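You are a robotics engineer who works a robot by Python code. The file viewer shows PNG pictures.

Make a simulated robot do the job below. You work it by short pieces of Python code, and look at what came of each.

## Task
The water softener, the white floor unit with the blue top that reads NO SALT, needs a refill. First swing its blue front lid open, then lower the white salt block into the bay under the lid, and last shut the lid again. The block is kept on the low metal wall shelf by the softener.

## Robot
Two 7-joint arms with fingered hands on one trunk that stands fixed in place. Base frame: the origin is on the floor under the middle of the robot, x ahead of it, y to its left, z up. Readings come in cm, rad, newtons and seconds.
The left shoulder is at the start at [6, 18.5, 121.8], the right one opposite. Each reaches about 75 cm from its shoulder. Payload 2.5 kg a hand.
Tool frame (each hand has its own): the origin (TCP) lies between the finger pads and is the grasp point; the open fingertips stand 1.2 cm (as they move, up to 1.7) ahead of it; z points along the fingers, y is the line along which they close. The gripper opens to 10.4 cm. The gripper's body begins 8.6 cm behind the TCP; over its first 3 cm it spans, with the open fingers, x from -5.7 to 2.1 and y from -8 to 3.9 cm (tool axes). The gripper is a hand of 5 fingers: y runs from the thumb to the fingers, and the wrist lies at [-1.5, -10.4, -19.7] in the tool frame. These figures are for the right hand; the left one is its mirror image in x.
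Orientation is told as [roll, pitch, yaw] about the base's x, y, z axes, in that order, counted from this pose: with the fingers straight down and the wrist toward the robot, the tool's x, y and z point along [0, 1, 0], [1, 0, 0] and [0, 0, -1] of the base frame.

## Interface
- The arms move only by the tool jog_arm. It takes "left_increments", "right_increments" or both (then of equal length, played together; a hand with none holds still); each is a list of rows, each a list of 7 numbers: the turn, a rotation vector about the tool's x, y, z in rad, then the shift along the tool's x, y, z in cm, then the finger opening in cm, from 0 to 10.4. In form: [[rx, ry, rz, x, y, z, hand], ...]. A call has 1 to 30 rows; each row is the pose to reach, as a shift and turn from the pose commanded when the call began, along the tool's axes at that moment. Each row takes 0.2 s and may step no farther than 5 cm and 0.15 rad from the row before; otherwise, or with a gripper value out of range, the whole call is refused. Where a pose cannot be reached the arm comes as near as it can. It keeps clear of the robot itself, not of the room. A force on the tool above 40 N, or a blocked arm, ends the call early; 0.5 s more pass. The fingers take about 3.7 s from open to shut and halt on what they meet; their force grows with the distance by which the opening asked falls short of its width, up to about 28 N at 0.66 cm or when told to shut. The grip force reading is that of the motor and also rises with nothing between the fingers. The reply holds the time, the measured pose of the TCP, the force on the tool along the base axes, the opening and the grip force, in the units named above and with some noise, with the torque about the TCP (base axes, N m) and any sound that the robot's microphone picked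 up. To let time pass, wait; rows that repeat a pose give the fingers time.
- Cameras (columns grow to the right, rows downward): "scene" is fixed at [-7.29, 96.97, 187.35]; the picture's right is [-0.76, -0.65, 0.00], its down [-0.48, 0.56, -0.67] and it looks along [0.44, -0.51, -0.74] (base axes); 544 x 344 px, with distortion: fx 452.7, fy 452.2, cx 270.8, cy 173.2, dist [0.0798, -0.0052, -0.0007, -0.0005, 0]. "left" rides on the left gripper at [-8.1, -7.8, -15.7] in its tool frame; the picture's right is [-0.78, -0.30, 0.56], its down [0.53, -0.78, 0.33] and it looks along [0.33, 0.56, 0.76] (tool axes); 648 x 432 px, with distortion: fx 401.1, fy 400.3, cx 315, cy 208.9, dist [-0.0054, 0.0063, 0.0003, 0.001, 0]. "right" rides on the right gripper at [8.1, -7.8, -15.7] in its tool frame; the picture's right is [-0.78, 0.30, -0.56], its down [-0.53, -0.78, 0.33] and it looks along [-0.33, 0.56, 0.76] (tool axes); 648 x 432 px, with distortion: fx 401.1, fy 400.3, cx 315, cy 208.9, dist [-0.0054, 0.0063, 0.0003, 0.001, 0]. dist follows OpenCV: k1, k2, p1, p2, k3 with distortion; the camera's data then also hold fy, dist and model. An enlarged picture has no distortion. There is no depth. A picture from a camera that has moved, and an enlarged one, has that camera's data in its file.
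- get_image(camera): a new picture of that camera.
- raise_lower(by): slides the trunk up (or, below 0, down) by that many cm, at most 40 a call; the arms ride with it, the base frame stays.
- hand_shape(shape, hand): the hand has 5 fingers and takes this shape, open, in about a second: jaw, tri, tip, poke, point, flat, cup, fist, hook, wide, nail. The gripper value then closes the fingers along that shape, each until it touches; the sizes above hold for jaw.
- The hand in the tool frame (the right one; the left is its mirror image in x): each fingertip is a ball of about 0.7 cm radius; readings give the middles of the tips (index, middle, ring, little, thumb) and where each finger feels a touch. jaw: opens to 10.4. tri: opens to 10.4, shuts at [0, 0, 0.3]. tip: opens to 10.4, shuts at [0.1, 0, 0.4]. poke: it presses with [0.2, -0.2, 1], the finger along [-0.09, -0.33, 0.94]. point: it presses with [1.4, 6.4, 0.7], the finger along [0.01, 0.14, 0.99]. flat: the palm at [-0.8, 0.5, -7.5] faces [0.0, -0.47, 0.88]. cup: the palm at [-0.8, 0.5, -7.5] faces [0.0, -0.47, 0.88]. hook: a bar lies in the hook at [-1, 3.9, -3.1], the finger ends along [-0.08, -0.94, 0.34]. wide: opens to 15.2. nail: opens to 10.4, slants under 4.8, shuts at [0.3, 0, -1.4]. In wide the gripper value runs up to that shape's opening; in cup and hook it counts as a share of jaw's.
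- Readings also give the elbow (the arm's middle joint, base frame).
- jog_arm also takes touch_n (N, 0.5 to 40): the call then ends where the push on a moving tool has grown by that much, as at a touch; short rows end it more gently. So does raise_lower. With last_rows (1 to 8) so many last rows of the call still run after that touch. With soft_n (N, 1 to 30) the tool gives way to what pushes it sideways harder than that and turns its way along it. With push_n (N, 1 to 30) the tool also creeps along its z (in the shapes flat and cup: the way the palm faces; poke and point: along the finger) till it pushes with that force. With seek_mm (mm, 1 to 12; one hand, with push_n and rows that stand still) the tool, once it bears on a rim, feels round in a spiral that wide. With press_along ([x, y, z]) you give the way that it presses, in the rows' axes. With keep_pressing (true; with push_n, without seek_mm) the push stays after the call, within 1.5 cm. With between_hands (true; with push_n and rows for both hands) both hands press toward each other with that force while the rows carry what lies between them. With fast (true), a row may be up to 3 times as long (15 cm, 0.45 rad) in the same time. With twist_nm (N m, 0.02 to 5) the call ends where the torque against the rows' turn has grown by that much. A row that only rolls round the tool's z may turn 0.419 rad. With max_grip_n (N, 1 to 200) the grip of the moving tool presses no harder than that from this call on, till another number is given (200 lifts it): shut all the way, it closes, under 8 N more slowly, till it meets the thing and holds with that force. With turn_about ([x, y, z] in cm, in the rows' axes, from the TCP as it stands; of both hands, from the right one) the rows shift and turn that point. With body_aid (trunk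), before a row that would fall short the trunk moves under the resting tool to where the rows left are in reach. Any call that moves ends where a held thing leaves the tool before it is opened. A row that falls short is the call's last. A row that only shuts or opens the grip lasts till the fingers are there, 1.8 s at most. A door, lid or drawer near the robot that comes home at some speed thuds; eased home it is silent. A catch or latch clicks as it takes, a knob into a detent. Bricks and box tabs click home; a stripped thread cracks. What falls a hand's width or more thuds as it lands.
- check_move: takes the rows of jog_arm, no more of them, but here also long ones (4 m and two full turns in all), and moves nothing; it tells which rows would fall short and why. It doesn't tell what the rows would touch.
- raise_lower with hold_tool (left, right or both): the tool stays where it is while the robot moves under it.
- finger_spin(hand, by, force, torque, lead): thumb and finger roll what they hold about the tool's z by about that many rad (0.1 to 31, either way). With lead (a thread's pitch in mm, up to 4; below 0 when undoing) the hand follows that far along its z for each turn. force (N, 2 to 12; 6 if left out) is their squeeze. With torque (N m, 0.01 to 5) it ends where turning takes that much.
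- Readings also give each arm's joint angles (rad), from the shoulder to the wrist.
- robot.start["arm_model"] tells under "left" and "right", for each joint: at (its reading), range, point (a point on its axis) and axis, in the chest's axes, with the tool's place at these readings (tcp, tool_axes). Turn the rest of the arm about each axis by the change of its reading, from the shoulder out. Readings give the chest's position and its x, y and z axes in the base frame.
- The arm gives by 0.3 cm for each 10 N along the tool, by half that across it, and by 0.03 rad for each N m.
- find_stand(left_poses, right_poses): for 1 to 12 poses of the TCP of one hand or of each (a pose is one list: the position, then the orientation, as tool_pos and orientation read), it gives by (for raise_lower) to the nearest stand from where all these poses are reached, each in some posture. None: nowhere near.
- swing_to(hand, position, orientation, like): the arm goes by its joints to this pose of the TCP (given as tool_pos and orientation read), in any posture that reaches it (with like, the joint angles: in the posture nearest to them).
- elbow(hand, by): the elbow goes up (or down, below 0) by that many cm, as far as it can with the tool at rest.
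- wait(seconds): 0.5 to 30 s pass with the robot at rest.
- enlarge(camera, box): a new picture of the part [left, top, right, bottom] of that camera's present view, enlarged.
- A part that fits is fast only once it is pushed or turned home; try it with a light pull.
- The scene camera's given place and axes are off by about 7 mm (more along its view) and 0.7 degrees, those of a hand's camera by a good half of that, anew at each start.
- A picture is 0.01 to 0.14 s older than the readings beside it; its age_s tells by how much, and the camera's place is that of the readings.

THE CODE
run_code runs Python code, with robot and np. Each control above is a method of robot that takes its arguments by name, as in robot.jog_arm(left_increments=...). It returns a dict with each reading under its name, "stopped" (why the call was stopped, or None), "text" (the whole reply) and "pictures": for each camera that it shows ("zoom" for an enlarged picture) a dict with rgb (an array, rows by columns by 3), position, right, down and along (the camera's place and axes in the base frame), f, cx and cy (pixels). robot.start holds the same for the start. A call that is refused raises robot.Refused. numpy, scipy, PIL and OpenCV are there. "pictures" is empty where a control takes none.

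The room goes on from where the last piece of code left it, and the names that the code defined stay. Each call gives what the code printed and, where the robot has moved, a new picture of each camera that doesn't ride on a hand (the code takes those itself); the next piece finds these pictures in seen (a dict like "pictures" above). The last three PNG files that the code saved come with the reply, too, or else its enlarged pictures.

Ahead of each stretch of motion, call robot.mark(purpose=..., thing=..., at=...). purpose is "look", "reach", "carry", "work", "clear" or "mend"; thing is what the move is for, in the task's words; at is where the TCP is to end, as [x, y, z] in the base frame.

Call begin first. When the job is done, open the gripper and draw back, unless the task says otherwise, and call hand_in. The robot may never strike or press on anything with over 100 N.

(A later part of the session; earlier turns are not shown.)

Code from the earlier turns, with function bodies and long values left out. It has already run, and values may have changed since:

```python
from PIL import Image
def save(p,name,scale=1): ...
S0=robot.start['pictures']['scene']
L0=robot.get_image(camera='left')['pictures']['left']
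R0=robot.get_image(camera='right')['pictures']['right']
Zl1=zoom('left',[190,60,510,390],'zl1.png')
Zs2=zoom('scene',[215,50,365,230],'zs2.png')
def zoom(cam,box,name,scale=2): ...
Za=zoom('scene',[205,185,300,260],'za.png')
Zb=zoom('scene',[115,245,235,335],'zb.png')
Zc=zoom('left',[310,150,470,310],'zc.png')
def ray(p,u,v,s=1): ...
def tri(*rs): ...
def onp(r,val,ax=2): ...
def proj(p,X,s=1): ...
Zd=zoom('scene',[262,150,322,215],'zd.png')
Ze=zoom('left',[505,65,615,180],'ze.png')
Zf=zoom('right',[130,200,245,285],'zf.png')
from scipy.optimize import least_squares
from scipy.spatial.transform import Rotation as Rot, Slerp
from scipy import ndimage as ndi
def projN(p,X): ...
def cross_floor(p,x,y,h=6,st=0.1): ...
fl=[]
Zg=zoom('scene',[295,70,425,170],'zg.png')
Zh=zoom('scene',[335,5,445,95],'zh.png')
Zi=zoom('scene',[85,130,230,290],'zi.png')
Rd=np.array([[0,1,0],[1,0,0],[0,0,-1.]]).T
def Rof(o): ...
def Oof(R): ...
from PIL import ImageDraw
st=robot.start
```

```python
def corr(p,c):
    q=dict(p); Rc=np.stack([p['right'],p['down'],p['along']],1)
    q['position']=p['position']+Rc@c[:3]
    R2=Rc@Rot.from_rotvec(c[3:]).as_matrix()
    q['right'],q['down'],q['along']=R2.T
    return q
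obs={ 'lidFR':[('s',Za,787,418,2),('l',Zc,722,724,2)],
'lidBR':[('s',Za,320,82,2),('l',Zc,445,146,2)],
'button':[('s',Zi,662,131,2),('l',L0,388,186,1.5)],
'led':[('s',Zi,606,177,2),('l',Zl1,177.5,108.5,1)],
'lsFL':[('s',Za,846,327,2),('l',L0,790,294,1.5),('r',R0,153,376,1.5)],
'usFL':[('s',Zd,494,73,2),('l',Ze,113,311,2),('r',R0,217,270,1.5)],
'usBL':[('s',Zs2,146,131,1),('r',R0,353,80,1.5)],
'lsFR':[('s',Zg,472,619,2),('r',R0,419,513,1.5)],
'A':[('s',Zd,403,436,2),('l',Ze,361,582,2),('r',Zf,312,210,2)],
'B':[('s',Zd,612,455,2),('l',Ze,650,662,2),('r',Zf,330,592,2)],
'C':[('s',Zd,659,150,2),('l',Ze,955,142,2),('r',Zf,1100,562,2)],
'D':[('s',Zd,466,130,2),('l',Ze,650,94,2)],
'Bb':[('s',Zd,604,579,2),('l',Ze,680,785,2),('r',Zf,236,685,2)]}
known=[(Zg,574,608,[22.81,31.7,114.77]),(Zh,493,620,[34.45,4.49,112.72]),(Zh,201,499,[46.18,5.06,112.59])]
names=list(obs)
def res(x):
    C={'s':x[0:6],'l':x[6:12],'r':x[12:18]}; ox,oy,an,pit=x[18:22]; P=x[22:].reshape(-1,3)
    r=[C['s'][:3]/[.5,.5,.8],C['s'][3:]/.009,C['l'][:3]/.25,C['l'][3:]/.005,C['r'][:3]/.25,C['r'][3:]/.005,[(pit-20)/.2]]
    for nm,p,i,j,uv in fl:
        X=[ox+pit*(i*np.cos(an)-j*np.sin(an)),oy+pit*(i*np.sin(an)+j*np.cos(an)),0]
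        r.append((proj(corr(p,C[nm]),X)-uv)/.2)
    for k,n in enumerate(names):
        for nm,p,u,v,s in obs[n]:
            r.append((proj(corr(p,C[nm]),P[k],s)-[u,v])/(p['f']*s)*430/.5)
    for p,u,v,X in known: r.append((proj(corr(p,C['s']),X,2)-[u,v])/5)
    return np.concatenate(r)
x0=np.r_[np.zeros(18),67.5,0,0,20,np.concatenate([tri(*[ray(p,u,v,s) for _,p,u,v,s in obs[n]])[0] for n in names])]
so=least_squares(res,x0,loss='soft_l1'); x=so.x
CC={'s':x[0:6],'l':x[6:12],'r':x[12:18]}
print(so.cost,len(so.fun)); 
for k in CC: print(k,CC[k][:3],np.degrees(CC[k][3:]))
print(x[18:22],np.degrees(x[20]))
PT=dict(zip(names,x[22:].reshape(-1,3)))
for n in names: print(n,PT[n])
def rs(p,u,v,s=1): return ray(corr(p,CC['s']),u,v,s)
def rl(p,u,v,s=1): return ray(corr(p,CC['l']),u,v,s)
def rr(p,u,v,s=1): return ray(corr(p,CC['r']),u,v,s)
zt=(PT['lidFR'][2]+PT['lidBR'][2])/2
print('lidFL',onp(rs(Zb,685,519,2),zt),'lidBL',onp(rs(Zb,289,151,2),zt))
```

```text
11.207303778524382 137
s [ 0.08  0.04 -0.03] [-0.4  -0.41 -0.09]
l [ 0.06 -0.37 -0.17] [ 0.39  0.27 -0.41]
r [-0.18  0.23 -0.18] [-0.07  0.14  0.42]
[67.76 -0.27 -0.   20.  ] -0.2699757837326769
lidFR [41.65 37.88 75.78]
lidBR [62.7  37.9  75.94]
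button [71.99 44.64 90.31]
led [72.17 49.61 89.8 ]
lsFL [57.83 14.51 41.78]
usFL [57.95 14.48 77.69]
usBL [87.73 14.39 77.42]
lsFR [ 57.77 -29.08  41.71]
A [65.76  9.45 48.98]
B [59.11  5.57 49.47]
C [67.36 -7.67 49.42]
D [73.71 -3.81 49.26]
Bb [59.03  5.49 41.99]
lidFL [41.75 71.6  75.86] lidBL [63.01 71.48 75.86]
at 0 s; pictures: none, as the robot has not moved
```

```python
print('head top FL',onp(rs(Zi,400,422,2),89.8),'FR',onp(rs(Zi,789,128,2),89.8),'BR',onp(rs(Zi,662,42,2),89.8))
print('collar bottom FR',tri(rs(Za,744,640,2),rl(Zc,860,778,2)))
print('collar top BR',tri(rs(Za,268,69,2),rl(Zc,435,102,2)))
print('collar right edge',onp(rs(Za,745,500,2),38.3,1))
for z in (66,67,68): print('collar bottom FL',onp(rs(Zb,712,656,2),z),onp(rs(Zb,1000,378,2),z),onp(rl(Zc,760,830,2),z))
AM=robot.start['arm_model']
def fk(h,q,H):
    m=AM[h]; R=np.eye(3); t=np.zeros(3); pts=[]
    for i in range(7):
        p=np.array(m['point'][i]); a=np.array(m['axis'][i]); a=a/np.linalg.norm(a)
        pts.append(R@p+t)
        Ri=Rot.from_rotvec(a*(q[i]-m['at'][i])).as_matrix()
        t=t+R@(p-Ri@p); R=R@Ri
    c=np.array([0.4,0.3,H])
    return R@np.array(m['tcp'])+t+c, R@np.array(m['tool_axes']).T, np.array(pts)+c
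def ik(h,P,R,H,q0,w=0.3):
    rg=np.array(AM[h]['range']); mid=rg.mean(1); half=(rg[:,1]-rg[:,0])/2
    def f(q):
        p,r,_=fk(h,q,H)
        return np.r_[(p-P)*3,Rot.from_matrix(r@R.T).as_rotvec()*100,w*(q-q0),0.5*((q-mid)/half)**5]
    s=least_squares(f,np.clip(q0,rg[:,0]+1e-3,rg[:,1]-1e-3),bounds=(rg[:,0],rg[:,1]))
    return s.x,np.linalg.norm(s.fun[:3])/3,np.linalg.norm(s.fun[3:6])/100
def Rp(pitch,yaw=0): return Rof([0,-np.radians(pitch),np.radians(yaw)])
print(Rp(65))
for H in (95,102,108):
    q=np.array(st['left_joint angles']); print('H',H)
    for P,pt in [([31,36,H-12],20),([34,40,H-20],45),([36,44,75.4],68),([43,44,75.4],68),([46,44,85],58),([53,44,92],48),([63,44,94],38),([67,44,93.5],35)]:
        q,e1,e2=ik('left',np.array(P),Rp(pt),H,q); print(P,pt,q,round(e1,2),round(e2,3),fk('left',q,H)[2][3])
```

```text
head top FL [66.31 70.86 89.8 ] FR [66.13 38.42 89.8 ] BR [79.06 38.45 89.8 ]
collar bottom FR (array([43.14, 38.34, 61.43]), array([0.07, 0.07]))
collar top BR (array([65.4 , 37.92, 74.58]), array([0.07, 0.07]))
collar right edge [43.07 38.3  70.12]
collar bottom FL [41.56 72.21 66.  ] [41.3 57.8 66. ] [41.79 40.84 66.  ]
collar bottom FL [41.16 72.42 67.  ] [40.9  58.12 67.  ] [41.48 40.57 67.  ]
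collar bottom FL [40.76 72.62 68.  ] [40.5  58.45 68.  ] [41.16 40.3  68.  ]
[[ 0.    0.42  0.91]
 [ 1.    0.    0.  ]
 [ 0.    0.91 -0.42]]
H 95
[31, 36, 83] 20 [ 1.42  2.34 -1.36  2.48  1.49 -0.57  0.27] 0.0 0.0 [-11.08  39.27  98.13]
[34, 40, 75] 45 [ 1.36  2.17 -2.09  2.2   1.45  0.5  -0.18] 0.0 0.0 [-7.69 41.79 97.05]
[36, 44, 75.4] 68 [ 0.96  1.76 -2.1   1.81  1.49  1.38 -0.08] 0.0 0.0 [ 2.78 45.43 96.19]
[43, 44, 75.4] 68 [ 0.89  1.61 -1.86  1.7   1.59  1.23 -0.09] 0.0 0.0 [ 6.31 45.65 94.19]
[46, 44, 85] 58 [ 0.98  1.87 -1.47  1.93  1.69  0.58 -0.1 ] 0.0 0.0 [ 1.17 44.97 98.62]
[53, 44, 92] 48 [ 1.34  1.66 -1.28  1.74  1.1  -0.17  0.51] 0.0 0.0 [ 5.83 45.65 95.75]
[63, 44, 94] 38 [ 1.54  1.17 -1.19  1.16  1.47 -0.58 -0.06] 0.0 0.0 [18.38 42.73 95.44]
[67, 44, 93.5] 35 [ 1.59  0.94 -1.15  0.81  1.55 -0.66 -0.27] 0.0 0.0 [23.43 39.37 96.23]
H 102
[31, 36, 90] 20 [ 1.42  2.34 -1.36  2.48  1.49 -0.57  0.27] 0.0 0.0 [-11.08  39.27 105.13]
[34, 40, 82] 45 [ 1.36  2.17 -2.09  2.2   1.45  0.5  -0.18] 0.0 0.0 [ -7.69  41.79 104.05]
[36, 44, 75.4] 68 [ 0.63  1.47 -1.98  1.55  1.61  1.61 -0.07] 0.0 0.0 [ 8.09 45.29 98.04]
[43, 44, 75.4] 68 [ 0.63  1.38 -1.77  1.44  1.62  1.4  -0.05] 0.0 0.0 [ 9.91 44.76 96.24]
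[46, 44, 85] 58 [ 0.75  1.72 -1.49  1.81  1.66  0.83 -0.11] 0.0 0.0 [  4.77  45.58 103.75]
[53, 44, 92] 48 [ 0.78  1.66 -1.02  1.73  2.13  0.17 -0.52] 0.0 0.0 [  6.44  45.64 103.25]
[63, 44, 94] 38 [ 1.27  1.2  -1.09  1.22  1.44 -0.41 -0.04] 0.0 0.0 [17.41 43.07 99.57]
[67, 44, 93.5] 35 [ 1.35  0.98 -1.05  0.89  1.54 -0.52 -0.29] 0.0 0.0 [22.49 40.   99.52]
H 108
[31, 36, 96] 20 [ 1.42  2.34 -1.36  2.48  1.49 -0.57  0.27] 0.0 0.0 [-11.08  39.27 111.13]
[34, 40, 88] 45 [ 1.36  2.17 -2.09  2.2   1.45  0.5  -0.18] 0.0 0.0 [ -7.69  41.79 110.05]
[36, 44, 75.4] 68 [ 0.38  1.25 -1.81  1.26  1.65  1.67 -0.  ] 0.0 0.0 [ 9.59 43.6  98.27]
[43, 44, 75.4] 68 [ 0.44  1.16 -1.64  1.13  1.59  1.45  0.04] 0.0 0.0 [11.35 42.61 96.7 ]
[46, 44, 85] 58 [ 0.58  1.56 -1.47  1.65  1.63  0.97 -0.1 ] 0.0 0.0 [  7.5   45.58 106.36]
[53, 44, 92] 48 [ 0.81  1.58 -1.22  1.66  1.82  0.33 -0.26] 0.0 0.0 [  7.81  45.6  107.44]
[63, 44, 94] 38 [ 1.2   1.2  -1.22  1.2   1.53 -0.22 -0.09] 0.0 0.0 [ 17.2   43.04 104.52]
[67, 44, 93.5] 35 [ 1.23  0.97 -1.1   0.88  1.69 -0.37 -0.41] 0.0 0.0 [ 22.17  39.91 103.48]
at 0 s; pictures: none, as the robot has not moved
```

```python
from scipy.interpolate import PchipInterpolator, CubicSpline
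from scipy.spatial.transform import RotationSpline
last=dict(robot.start)
def upd(r,show=True,hands=('left',)):
    last.update({k:v for k,v in r.items() if k!='pictures'})
    if show:
        for ln in r['text'].split('\n'):
            if ln.startswith('right_') and 'right' not in hands: continue
            if ln.startswith('chest axes'): continue
            print(ln)
        print('STOPPED:',r['stopped'])
    return r
def pose(h): return np.array(last[h+'_tool_pos'],float),Rof(last[h+'_orientation'])
def to_rows(h,poses,base=None):
    P0,R0_=base if base is not None else pose(h)
    return [[*map(float,Rot.from_matrix(R0_.T@R).as_rotvec()),*map(float,R0_.T@(np.array(P)-P0)),float(w)] for P,R,w in poses]
def path(h,wps,w0,n=None,vs=3.5,vr=0.12,ease=0.25):
    P0,R0_=pose(h)
    Ps=np.array([P0]+[np.array(w[0],float) for w in wps]); Rs=Rot.from_matrix([R0_]+[w[1] for w in wps]); Ws=np.array([w0]+[w[2] for w in wps],float)
    d=np.maximum(np.linalg.norm(np.diff(Ps,axis=0),axis=1)/vs,(Rs[:-1].inv()*Rs[1:]).magnitude()/vr)+1e-3
    s=np.r_[0,np.cumsum(d)]
    if n is None: n=max(2,int(np.ceil(s[-1]/(1-ease))))
    t=np.linspace(0,1,401); v=np.minimum(1,np.minimum(t,1-t)/ease+0.05); c=np.r_[0,np.cumsum((v[1:]+v[:-1])/2)]; c/=c[-1]
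    u=np.interp(np.arange(1,n+1)/n,t,c)*s[-1]; u[-1]=s[-1]
    fp=PchipInterpolator(s,Ps); fw=PchipInterpolator(s,Ws); fr=Slerp(s,Rs)
    return [(fp(a),fr(a).as_matrix(),float(np.clip(fw(a),0,15.2))) for a in u]
robot.mark(purpose='reach',thing='blue front lid',at=[36,44,75.5])
upd(robot.raise_lower(by=-20))
ps=path('left',[([36,44,75.5],Rp(68),5.0)],10.4)
rows=to_rows('left',ps); print(len(rows))
print(robot.check_move(left_increments=rows)['text'])
```

```text
time_s: 3.0
left_tool_pos: [28.65, 31.69, 95.06]
left_orientation: [0.0, 0.002, 0.0]
left_ft_force: [-0.1, -0.4, 0.2]
left_moment: [-0.02, -0.01, 0.04]
left_width: 10.35
left_gripper_force: 0.0
left_shape: jaw
left_fingertips: [[-0.58, 5.78, 0.26], [1.13, 5.91, 0.45], [2.81, 6.05, -0.02], [4.26, 5.68, -1.89], [-0.02, -5.89, 0.23]]
left_joint angles: [1.051, 2.178, -0.583, 2.395, 1.904, -1.108, 0.449]
left_elbow: [-5.82, 41.26, 110.59]
trunk travel left (down, up): [-57.3, 27.7]
chest position: [0.3, 0.2, 101.75]
STOPPED: None
14
left hand would fall short: row 12, 13, 14 (row 12: joint 2, 3 at its end (1 is at the shoulder); short by 0.3 cm and 0.017 rad; another posture of the arm reaches the last pose; with body_aid the robot looks for a place from which the rows are in reach)
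left fingertips at the last pose, as now bent (base frame): [[38.4, 43.2, 80.8], [38.6, 44.9, 80.9], [38.2, 46.6, 81.1], [36.3, 48.1, 81.5], [34.0, 43.8, 70.0]]
at 3 s; pictures: scene
```

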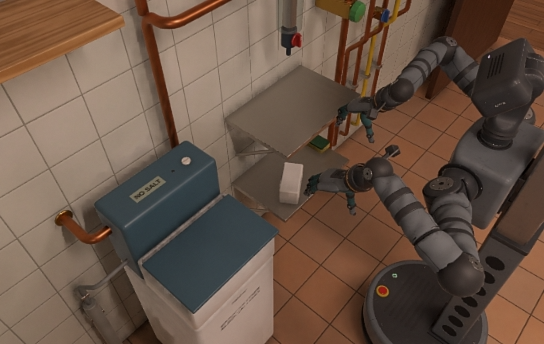

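```python
H=last['chest position'][2]
q0=np.array(last['left_joint angles'])
tips=np.array(last['left_fingertips'])
for like in ([0.63,1.47,-1.98,1.55,1.61,1.61,-0.07],[0.2,1.2,-1.5,1.55,1.5,1.3,0.2]):
    q1,e1,e2=ik('left',np.array([35,44,75.5]),Rp(68),H,np.array(like)); print(q1,e1,e2)
    for t in np.linspace(0,1,9):
        P,R,pts=fk('left',q0+(q1-q0)*t,H); T=P+tips@R.T
        print(round(t,2),P,np.degrees(Oof(R)),'tipmaxx',T[:,0].max().round(1),'elbow',pts[3])
for tgt in ([37,44,75.5],[36,46,75.5]):
    for pt in (60,68):
        print(tgt,pt,robot.check_move(left_increments=to_rows('left',path('left',[(tgt,Rp(pt),5.0)],10.4)))['text'].split('\n')[0])
```

```text
[ 0.46  1.5  -1.82  1.58  1.58  1.62 -0.07] 0.00041067393949172467 1.1810806030689544e-05
0.0 [28.63 31.5  95.3 ] [ 0.03 -0.29 -0.08] tipmaxx 34.7 elbow [ -5.66  41.38 110.45]
0.12 [35.   30.93 94.59] [ -9.64 -10.47  -2.02] tipmaxx 41.1 elbow [ -3.28  42.64 109.92]
0.25 [40.33 31.98 93.21] [-16.77 -20.44   0.47] tipmaxx 46.3 elbow [ -1.01  43.69 109.02]
0.38 [44.17 34.36 90.78] [-21.52 -29.5    5.52] tipmaxx 49.7 elbow [  1.08  44.51 107.77]
0.5 [46.11 37.42 87.4 ] [-23.7  -37.71  11.02] tipmaxx 51.1 elbow [  2.95  45.11 106.23]
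0.62 [45.95 40.41 83.57] [-23.01 -45.52  14.93] tipmaxx 50.3 elbow [  4.54  45.49 104.45]
0.75 [43.82 42.72 79.96] [-19.18 -53.27  15.42] tipmaxx 47.6 elbow [  5.81  45.65 102.48]
0.88 [40.03 43.94 77.13] [-11.77 -60.89  10.93] tipmaxx 43.2 elbow [  6.77  45.62 100.38]
1.0 [35.  44.  75.5] [  0. -68.  -0.] tipmaxx 37.6 elbow [ 7.38 45.4  98.2 ]
[ 0.12  1.5  -1.46  1.58  1.56  1.6  -0.07] 0.0004801918448910795 9.367993183515587e-06
0.0 [28.63 31.5  95.3 ] [ 0.03 -0.29 -0.08] tipmaxx 34.7 elbow [ -5.66  41.38 110.45]
0.12 [35.11 30.77 94.68] [ -8.34 -10.12  -2.96] tipmaxx 41.3 elbow [ -2.94  42.61 110.4 ]
0.25 [40.57 31.48 93.38] [-14.52 -20.01  -1.75] tipmaxx 46.6 elbow [ -0.37  43.63 109.78]
0.38 [44.59 33.49 91.1 ] [-18.65 -29.27   2.01] tipmaxx 50.2 elbow [  1.95  44.45 108.63]
0.5 [46.75 36.3  87.9 ] [-20.59 -37.81   6.6 ] tipmaxx 51.8 elbow [  3.91  45.06 107.03]
0.62 [46.77 39.27 84.18] [-20.1  -45.84  10.24] tipmaxx 51.2 elbow [  5.43  45.46 105.07]
0.75 [44.65 41.79 80.51] [-16.84 -53.6   11.29] tipmaxx 48.5 elbow [  6.44  45.64 102.85]
0.88 [40.6  43.42 77.47] [-10.38 -61.07   8.31] tipmaxx 43.8 elbow [  6.9   45.62 100.48]
1.0 [35.  44.  75.5] [ -0. -68.  -0.] tipmaxx 37.6 elbow [ 6.81 45.4  98.07]
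[37, 44, 75.5] 60 every row is in reach
[37, 44, 75.5] 68 left hand would fall short: row 12, 13, 14 (row 12: joint 2, 3 at its end (1 is at the shoulder); short by 0.5 cm and 0.017 rad; another posture of the arm reaches the last pose; with body_aid the robot looks for a place from which the rows are in reach)
[36, 46, 75.5] 60 every row is in reach
[36, 46, 75.5] 68 every row is in reach
at 3 s; pictures: scene
```

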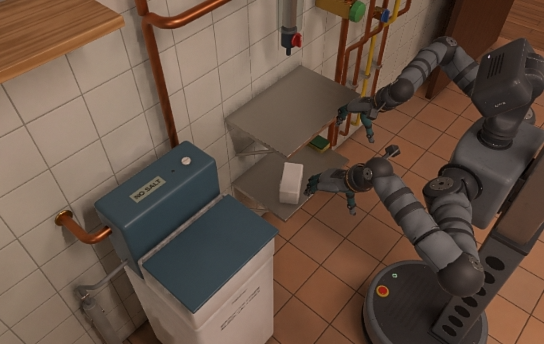

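```python
ps=path('left',[([36,46,75.5],Rp(66),4.0)],10.4)
ext=[(np.array(P),Rp(pt),4.0) for P,pt in [([43,46,75.4],66),([46,46,85],58),([53,46,92],48),([63,46,94],38),([67,46,93.5],35)]]
print(robot.check_move(left_increments=to_rows('left',ps+ext))['text'])
```

```text
every row is in reach
left fingertips at the last pose, as now bent (base frame): [[71.9, 45.2, 96.7], [72.0, 46.9, 96.7], [71.8, 48.6, 97.1], [70.5, 50.1, 98.5], [62.2, 45.8, 90.1]]
at 3 s; pictures: scene
```

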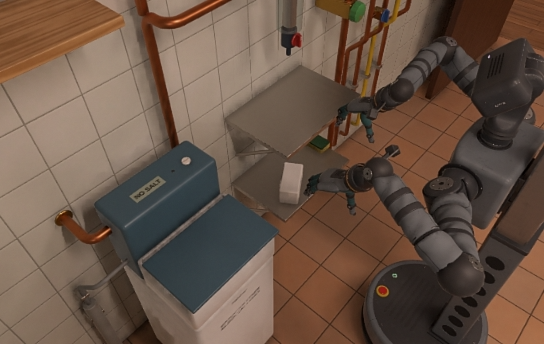

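```python
L1=robot.get_image(camera='left')['pictures']['left']; save(L1,'l1.png',2)
R1=robot.get_image(camera='right')['pictures']['right']
robot.mark(purpose='reach',thing='blue front lid',at=[36,46,75.5])
upd(robot.jog_arm(left_increments=to_rows('left',ps)))
L2=robot.get_image(camera='left')['pictures']['left']; save(L2,'l2.png',2)
Zj=zoom('scene',[205,175,355,300],'zj.png')
```

```text
time_s: 7.0
left_tool_pos: [35.97, 45.74, 75.94]
left_orientation: [0.008, -1.138, -0.008]
left_ft_force: [-0.2, 0.1, 1.0]
left_moment: [-0.04, -0.02, -0.04]
left_width: 3.8
left_gripper_force: 0.1
left_shape: jaw
left_fingertips: [[-0.62, 2.97, 0.42], [1.08, 2.47, 0.26], [2.66, 2.8, 0.06], [4.29, 2.87, -1.28], [0.04, -2.0, 0.25]]
left_joint angles: [2.45, 2.564, -2.553, 1.569, 0.023, 0.724, 0.778]
left_elbow: [-6.48, 34.31, 83.73]
left hand out of reach, approached as far as the arm can: row 13 (row 13: joint 2, 3 at its end (1 is at the shoulder); short by 0.3 cm and 0.017 rad)
left joints allow a turn about the tool's z of: [4.014, 0.0]
trunk travel left (down, up): [-57.3, 27.7]
chest position: [0.2, 0.17, 101.7]
STOPPED: None
zj.png (346, 544, 3) {'f': 1257.7, 'cx': 246.5, 'cy': -5.1}
at 7 s; pictures: scene, l1.png, l2.png, zj.png
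```

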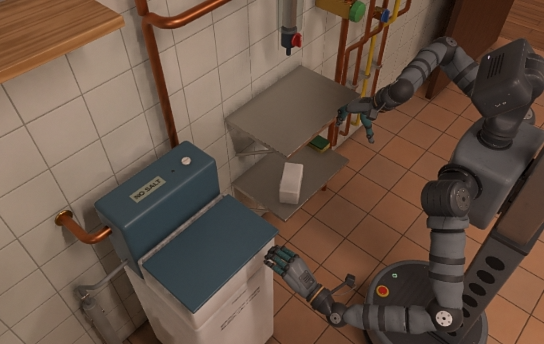

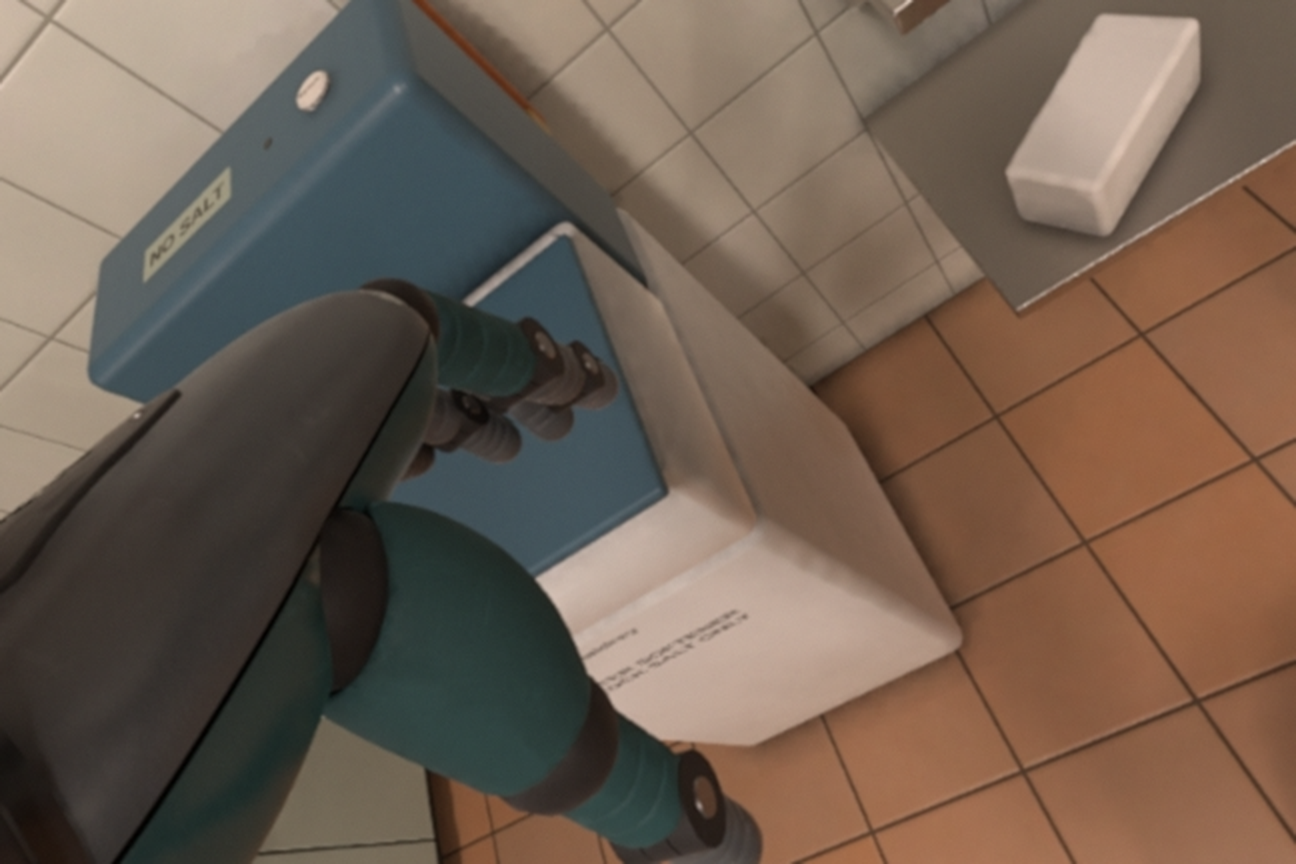

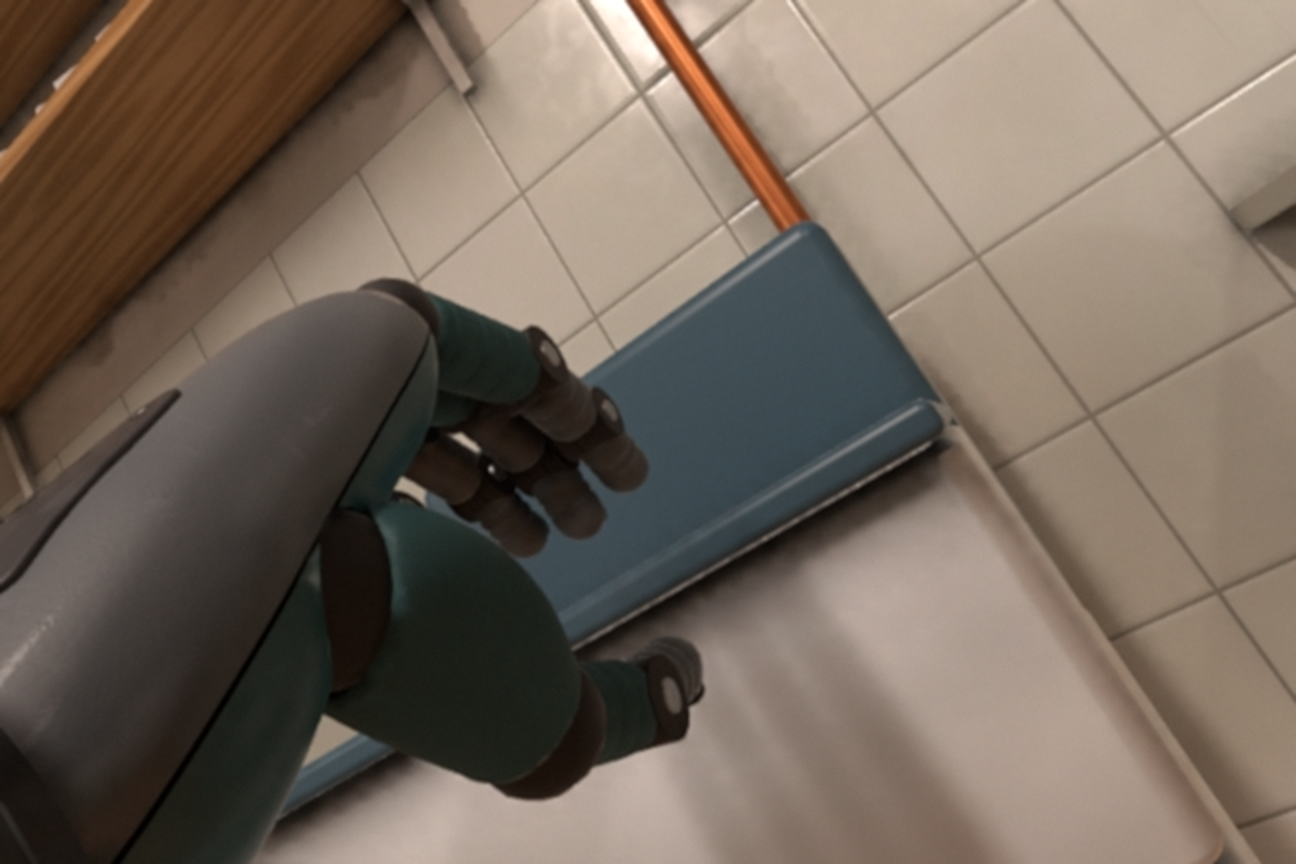

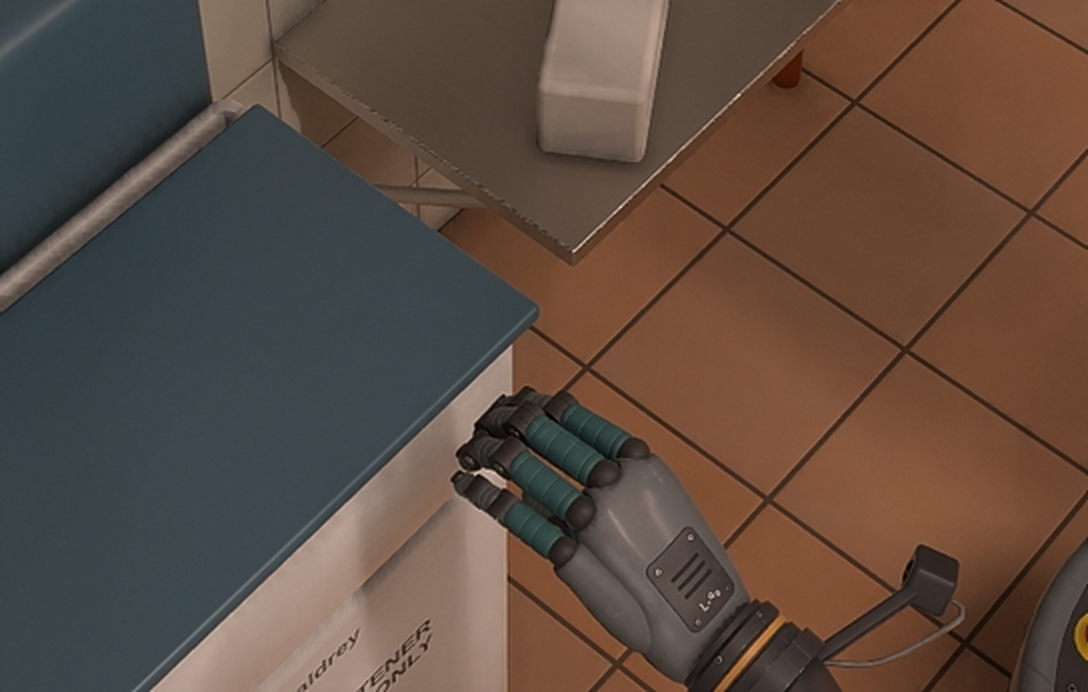

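```python
Zk=zoom('left',[400,170,520,260],'zk.png')
im=Image.open('zk.png'); d=ImageDraw.Draw(im)
for X in ([41.65,37.88,75.8],[41.65,37.88,74.8],[41.65,42,75.8],[41.65,42,74.8],[43.2,38,74.6],[43.2,38,72]):
    u,v=proj(corr(Zk,CC['l']),X,2); d.ellipse([u-3,v-3,u+3,v+3],outline='yellow'); print(X,u,v)
im.save('zk.png')
print(L2['position'],L1['position'])
im=Image.open('l2.png'); d=ImageDraw.Draw(im)
P,R=pose('left')
for t in last['left_fingertips']:
    X=P+R@t; print(X)
    for p,c in ((L2,'red'),(corr(L2,CC['l']),'yellow')):
        u,v=proj(p,X,2); r=0.7*p['f']*2/np.linalg.norm(X-p['position']); d.ellipse([u-r,v-r,u+r,v+r],outline=c)
im.save('l2m.png')
```

```text
zk.png (436, 648, 3) {'f': 1940.0, 'cx': -377.1, 'cy': 188.4}
[41.65, 37.88, 75.8] 744.1962960498142 355.0654786604926
[41.65, 37.88, 74.8] 846.0881702248892 505.351177533299
[41.65, 42, 75.8] 123.2886261279308 722.1676913879335
[41.65, 42, 74.8] 214.12314804779396 866.8402071221496
[43.2, 38, 74.6] 845.7877603832424 533.5760423081927
[43.2, 38, 72] 1102.0592964732202 912.1968306379847
[18.21 37.75 75.43] [ 20.94  23.65 110.85]
[37.6  45.11 78.46]
[37.24 46.81 78.08]
[37.2  48.39 78.47]
[36.01 50.02 79.1 ]
[35.36 45.79 74.02]
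at 7 s; pictures: zk.png, l2m.png
```

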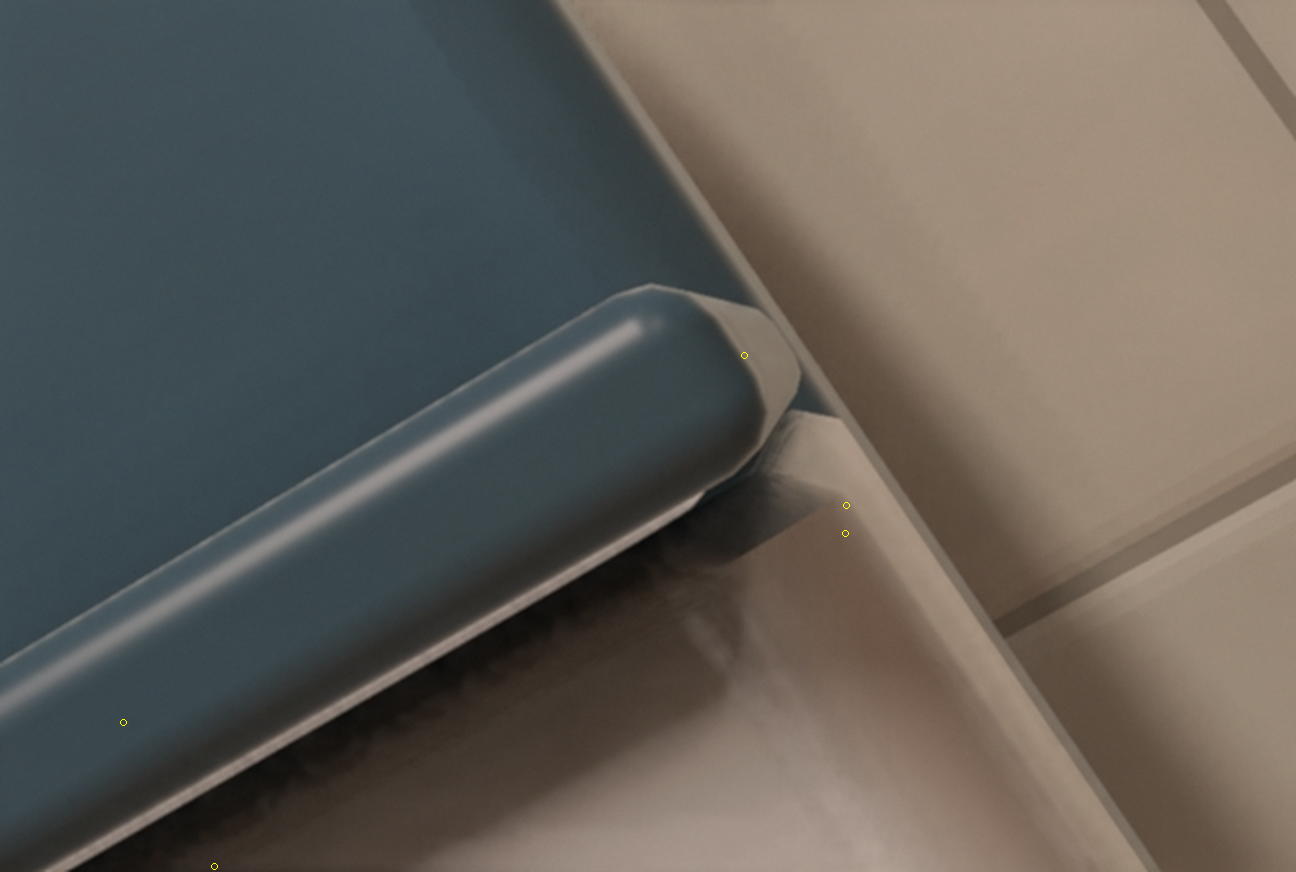

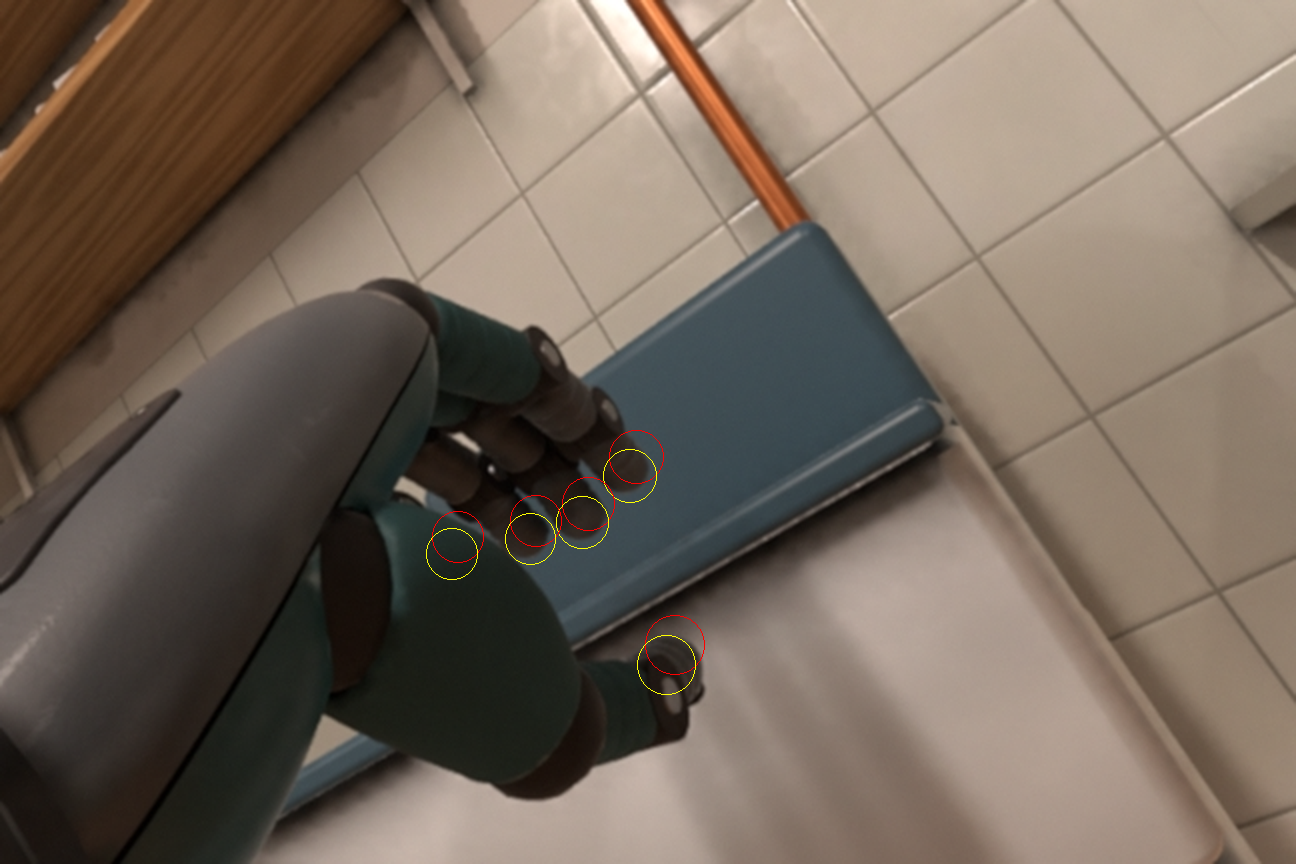

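```python
for n,(u,v) in dict(lidFR=(664,490),lidBR=(566,235),button=(311,89),led=(268,143),lsFL=(1019,308),A=(1005,173),B=(1100,188),C=(1199,19),D=(1098,13),Bb=(1108,238)).items(): obs[n].append(('l',L1,u,v,2))
obs['lidFR'].append(('l',Zk,672,295,2))
obs['colB']=[('l',L1,757,522,2),('l',L2,1220,852,2),('s',Za,742,640,2),('l',Zc,858,778,2)]
for nm,p in [('l',L1),('r',R1)]:
    for i in range(-4,1):
        for j in range(-7,4):
            c=cross_floor(corr(p,CC[nm]),67.76+20*i+0.094*j,-.27+20*j-0.094*i,h=4.5)
            if c: fl.append((nm,p,i,j,c[0]))
P,R=pose('left')
knownL=[(L2,u,v,P+R@last['left_fingertips'][k]) for k,(u,v) in {0:(622,465),1:(578,512),2:(524,531),4:(673,667)}.items()]
names=list(obs)
def res2(x): return np.concatenate([res(x)]+[(proj(corr(p,x[6:12]),X,2)-[u,v])/5 for p,u,v,X in knownL])
x0=np.r_[x[:22],np.concatenate([tri(*[ray(corr(p,CC[c]),u,v,s) for c,p,u,v,s in obs[n]])[0] for n in names])]
so=least_squares(res2,x0,loss='soft_l1'); x=so.x
CC={'s':x[0:6],'l':x[6:12],'r':x[12:18]}
print(so.cost,len(so.fun))
for k in CC: print(k,CC[k][:3],np.degrees(CC[k][3:]))
print(x[18:22],np.degrees(x[20]))
PT=dict(zip(names,x[22:].reshape(-1,3)))
for n in names: print(n,PT[n])
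xf=PT['lidFR'][0]-.15
print('top',onp(rl(Zk,0,660,2),xf,0),onp(rl(Zk,600,303,2),xf,0),'bottom',onp(rl(Zk,50,868,2),xf,0),onp(rl(Zk,690,495,2),xf,0))
zc=PT['colB'][2]
print('collar base line',onp(rs(Zb,740,632,2),zc),onp(rs(Zb,1000,372,2),zc),onp(rl(Zc,760,830,2),zc),onp(rl(L1,650,582,2),zc))
print('collar right silhouette',[onp(rs(Za,745,500,2),y,1) for y in (38,38.3,38.6)])
print('lidFL',onp(rs(Zb,685,519,2),PT['lidFR'][2]),'lidBL',onp(rs(Zb,289,151,2),PT['lidFR'][2]))
print('collar top front end',onp(rl(Zc,708,678,2),PT['lidFR'][2]-1.3))
```

```text
61.48900441828337 201
s [ 0.28 -0.18 -0.45] [-0.52 -0.56  0.16]
l [ 0.26 -0.13 -0.11] [ 0.55 -0.04 -0.11]
r [-0.22  0.49 -0.52] [0.15 0.05 0.73]
[67.83  0.45 -0.01 19.97] -0.44217530430790586
lidFR [41.5  38.1  76.07]
lidBR [62.75 38.11 75.94]
button [71.94 44.77 90.55]
led [72.15 49.8  90.06]
lsFL [57.8  14.91 42.04]
usFL [57.89 14.71 77.59]
usBL [87.79 14.61 77.57]
lsFR [ 57.75 -28.77  41.45]
A [65.85  9.86 48.78]
B [59.09  5.93 49.41]
C [67.5  -7.42 48.95]
D [73.29 -3.12 49.85]
Bb [59.06  5.97 41.9 ]
colB [43.34 38.48 62.27]
top [41.35 42.44 76.29] [41.35 38.44 76.24] bottom [41.35 42.85 75.09] [41.35 38.62 75.07]
collar base line [43.15 70.55 62.27] [43.12 56.78 62.27] [43.04 42.18 62.27] [43.8  47.57 62.27]
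collar right silhouette [array([43.66, 38.  , 68.92]), array([43.4 , 38.3 , 69.52]), array([43.14, 38.6 , 70.13])]
lidFL [41.84 71.97 76.07] lidBL [63.18 71.8  76.07]
collar top front end [43.35 38.2  74.77]
at 7 s; pictures: none, as the robot has not moved
```

```python
Hh=np.array([62.9,0,75.7]); YL=46.0
th_t=np.array([0.04,-2.0,0.25])
def lidpose(th,r,pitch,off=1.3,y=None,tht=None):
    a=np.radians(th); e=np.array([-np.cos(a),0,np.sin(a)]); n=np.array([np.sin(a),0,np.cos(a)])
    T=Hh+r*e-off*n; T[1]=YL if y is None else y
    R=Rp(pitch); return T-R@(th_t if tht is None else tht),R
def rr_(th): return np.interp(th,[0,5,30,60,100],[20.5,20.5,19.7,18.8,17.4])
def pp_(th): return np.interp(th,[0,100],[65,32])
Pa,Ra=lidpose(0,20.5,65,1.85); print(Pa)
app=path('left',[(Pa-[2.5,0,0],Ra,4.0),(Pa,Ra,4.0)],4.0,vs=1.5)
arc=[(*lidpose(t,rr_(t),pp_(t)),4.0) for t in np.linspace(0,100,21)]
print(len(app)); print(robot.check_move(left_increments=to_rows('left',app+arc))['text'])
print(robot.check_move(left_increments=to_rows('left',app))['text'])
```

```text
[43.02 45.96 75.77]
7
left hand would fall short: row 3, 4, 5, 6, 7, 8, 20 (row 3: joint 2, 3 at its end (1 is at the shoulder); short by 1.3 cm and 0.0 rad; another posture of the arm reaches the last pose; with body_aid the robot looks for a place from which the rows are in reach)
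left fingertips at the last pose, as now bent (base frame): [[68.9, 45.4, 95.6], [68.4, 47.1, 95.4], [68.5, 48.7, 95.8], [67.9, 50.3, 96.9], [64.5, 46.0, 93.1]]
left hand would fall short: row 3, 4, 5, 6, 7 (row 3: joint 2, 3 at its end (1 is at the shoulder); short by 1.3 cm and 0.0 rad; another posture of the arm reaches the last pose; with body_aid the robot looks for a place from which the rows are in reach)
left fingertips at the last pose, as now bent (base frame): [[44.6, 45.4, 78.3], [44.3, 47.1, 77.8], [44.1, 48.7, 78.2], [43.1, 50.3, 78.8], [42.3, 46.0, 73.8]]
at 7 s; pictures: scene
```

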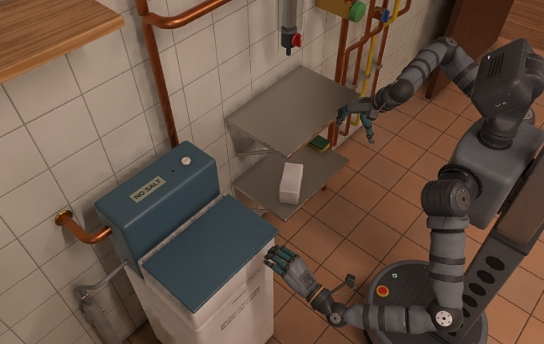

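```python
H=last['chest position'][2]; q0=np.array(last['left_joint angles']); tips=np.array(last['left_fingertips'])
print(fk('left',q0,H)[0],pose('left')[0])
def sim(qa,qb,n=11,show=True):
    out=[]
    for t in np.linspace(0,1,n):
        P,R,pts=fk('left',qa+(qb-qa)*t,H); T=P+tips@R.T; out.append(np.r_[P,T[:,0].max()])
        if show: print(round(t,2),P,np.degrees(Oof(R)),'tipmaxx',T[:,0].max().round(1),'elbow',pts[3])
    return np.array(out)
for tgt in ([36,46,75.8],[38,46,75.8]):
  for like in ([0.63,1.47,-1.98,1.55,1.61,1.61,-0.07],[1.2,1.47,-2.5,1.55,1.61,1.61,-0.07],[-0.3,1.2,-0.8,1.55,1.2,1.3,0.2],[-0.69,.58,.59,1.57,0.02,.72,.78]):
    q1,e1,e2=ik('left',np.array(tgt),Rp(65),H,np.array(like)); o=sim(q0,q1,21,False)
    print(tgt,q1,round(e1,3),'min',o.min(0),'max',o.max(0))
```

```text
[35.87 45.76 76.22] [35.97 45.74 75.94]
[36, 46, 75.8] [ 0.52  1.55 -1.83  1.55  1.58  1.51 -0.  ] 0.0 min [30.81 45.76 75.8  32.41] max [36.94 50.28 86.03 38.41]
[36, 46, 75.8] [ 0.77  1.54 -2.08  1.55  1.58  1.52 -0.  ] 0.0 min [31.63 45.76 75.8  33.17] max [36.52 48.98 84.61 38.02]
[36, 46, 75.8] [-0.37  1.54 -0.91  1.55  1.55  1.49 -0.  ] 0.001 min [28.5  44.05 75.8  30.32] max [39.79 53.82 90.76 41.58]
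[36, 46, 75.8] [-0.66  0.55  0.61  1.55 -0.07  0.73  0.85] 0.0 min [32.93 25.74 75.8  34.82] max [52.35 54.65 95.85 54.11]
[38, 46, 75.8] [ 0.56  1.52 -1.81  1.52  1.58  1.45  0.  ] 0.0 min [31.23 45.76 75.8  32.87] max [38.68 50.87 86.34 40.17]
[38, 46, 75.8] [ 0.81  1.52 -2.07  1.52  1.6   1.47  0.  ] 0.0 min [32.08 45.76 75.8  33.64] max [38.27 49.51 84.89 39.82]
[38, 46, 75.8] [-0.35  1.51 -0.84  1.52  1.53  1.4   0.  ] 0.0 min [28.88 44.02 75.8  30.73] max [41.53 54.5  91.3  43.3 ]
[38, 46, 75.8] [-0.6   0.59  0.56  1.52 -0.05  0.69  0.83] 0.0 min [32.89 26.94 75.8  34.79] max [53.06 54.96 96.19 54.8 ]
at 7 s; pictures: none, as the robot has not moved
```

```python
robot.mark(purpose='reach',thing='blue front lid',at=[38,46,75.8])
upd(robot.swing_to(hand='left',position=[38,46,75.8],orientation=[0,-float(np.radians(65)),0],like=[0.62,1.52,-1.87,1.52,1.58,1.45,0.0]))
app=path('left',[(Pa,Ra,4.0)],4.0,vs=1.2)
print(len(app)); print(robot.check_move(left_increments=to_rows('left',app+arc))['text'])
L3=robot.get_image(camera='left')['pictures']['left']; save(L3,'l3.png',1.5)
```

```text
time_s: 11.2
left_tool_pos: [37.95, 46.1, 75.73]
left_orientation: [-0.002, -1.131, 0.005]
left_ft_force: [0.8, -0.1, -0.1]
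left_moment: [-0.02, 0.02, -0.01]
left_width: 3.98
left_gripper_force: 0.1
left_shape: jaw
left_fingertips: [[-0.63, 2.68, 0.35], [1.17, 2.65, 0.41], [2.66, 2.8, 0.06], [4.29, 2.87, -1.28], [-0.01, -2.83, 0.3]]
left_joint angles: [0.684, 1.534, -1.93, 1.541, 1.587, 1.456, -0.007]
left_elbow: [7.2, 45.68, 99.07]
trunk travel left (down, up): [-57.3, 27.7]
chest position: [0.34, 0.21, 101.65]
STOPPED: None
6
every row is in reach
left fingertips at the last pose, as now bent (base frame): [[68.7, 45.1, 95.6], [68.7, 46.8, 95.6], [68.6, 48.4, 96.0], [68.0, 50.0, 97.1], [64.0, 45.8, 92.8]]
at 11 s; pictures: scene, l3.png
```

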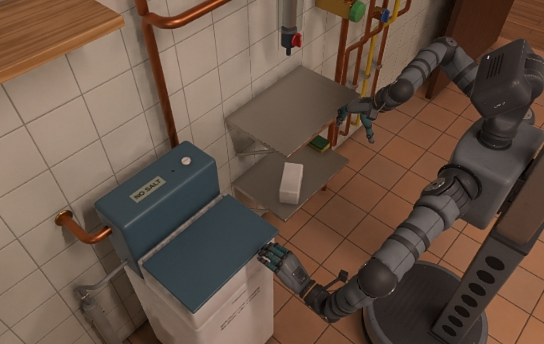

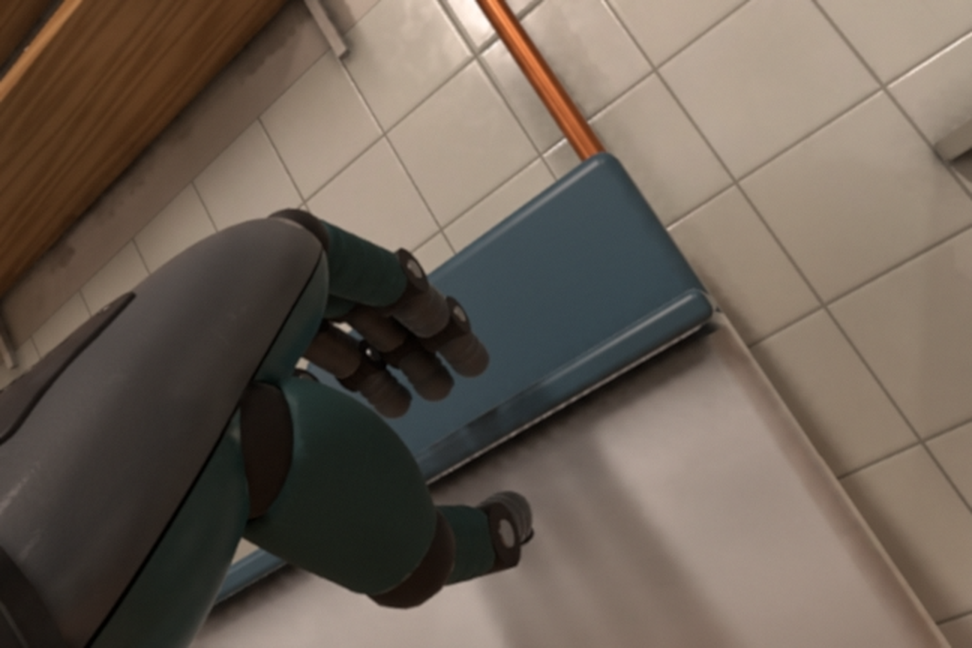

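```python
th_t=np.array([0.0,-2.22,0.3])
Pa,Ra=lidpose(0,20.5,65,1.9); print(Pa)
app=path('left',[(Pa,Ra,2.8)],2.8,vs=1.2)
robot.mark(purpose='reach',thing='blue front lid',at=[float(v) for v in Pa])
upd(robot.jog_arm(left_increments=to_rows('left',app),touch_n=4))
def tipsW(h='left'):
    P,R=pose(h); return P+np.array(last[h+'_fingertips'])@R.T
print(tipsW())
L4=robot.get_image(camera='left')['pictures']['left']; save(L4,'l4.png',2)
Zj=zoom('scene',[205,195,325,300],'zj.png')
```

```text
[43.07 46.   75.94]
time_s: 14.0
left_tool_pos: [42.78, 45.89, 75.98]
left_orientation: [-0.005, -1.131, 0.002]
left_ft_force: [-1.3, 0.1, -0.1]
left_moment: [0.03, 0.06, 0.0]
left_width: 2.86
left_gripper_force: 0.1
left_shape: jaw
left_fingertips: [[-0.49, 2.08, 0.39], [1.06, 2.22, 0.39], [2.7, 2.27, -0.04], [4.25, 2.44, -1.22], [0.05, -2.19, 0.29]]
left_touch: [-, -, -, -, [-0.02, -2.09, 1.02]]
left_joint angles: [0.745, 1.466, -1.852, 1.468, 1.6, 1.314, 0.0]
left_elbow: [8.75, 44.96, 97.65]
left joints allow a turn about the tool's z of: [4.014, -1.571]
trunk travel left (down, up): [-57.1, 27.9]
chest position: [0.34, 0.2, 101.66]
stopped in row 6 (left hand): the force on the tool changed by as much as was asked; the commanded pose now lies on the row's line, as far along as the tool got
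STOPPED: stopped in row 6 (left hand): the force on the tool changed by as much as was asked; the commanded pose now lies on the row's line, as far along as the tool got
[[44.02 45.4  77.7 ]
 [44.08 46.95 77.82]
 [43.72 48.59 78.05]
 [42.73 50.15 78.7 ]
 [42.11 45.94 73.87]]
zj.png (346, 544, 3) {'f': 1498.6, 'cx': 291.1, 'cy': -72.3}
at 14 s; pictures: scene, l4.png, zj.png
```

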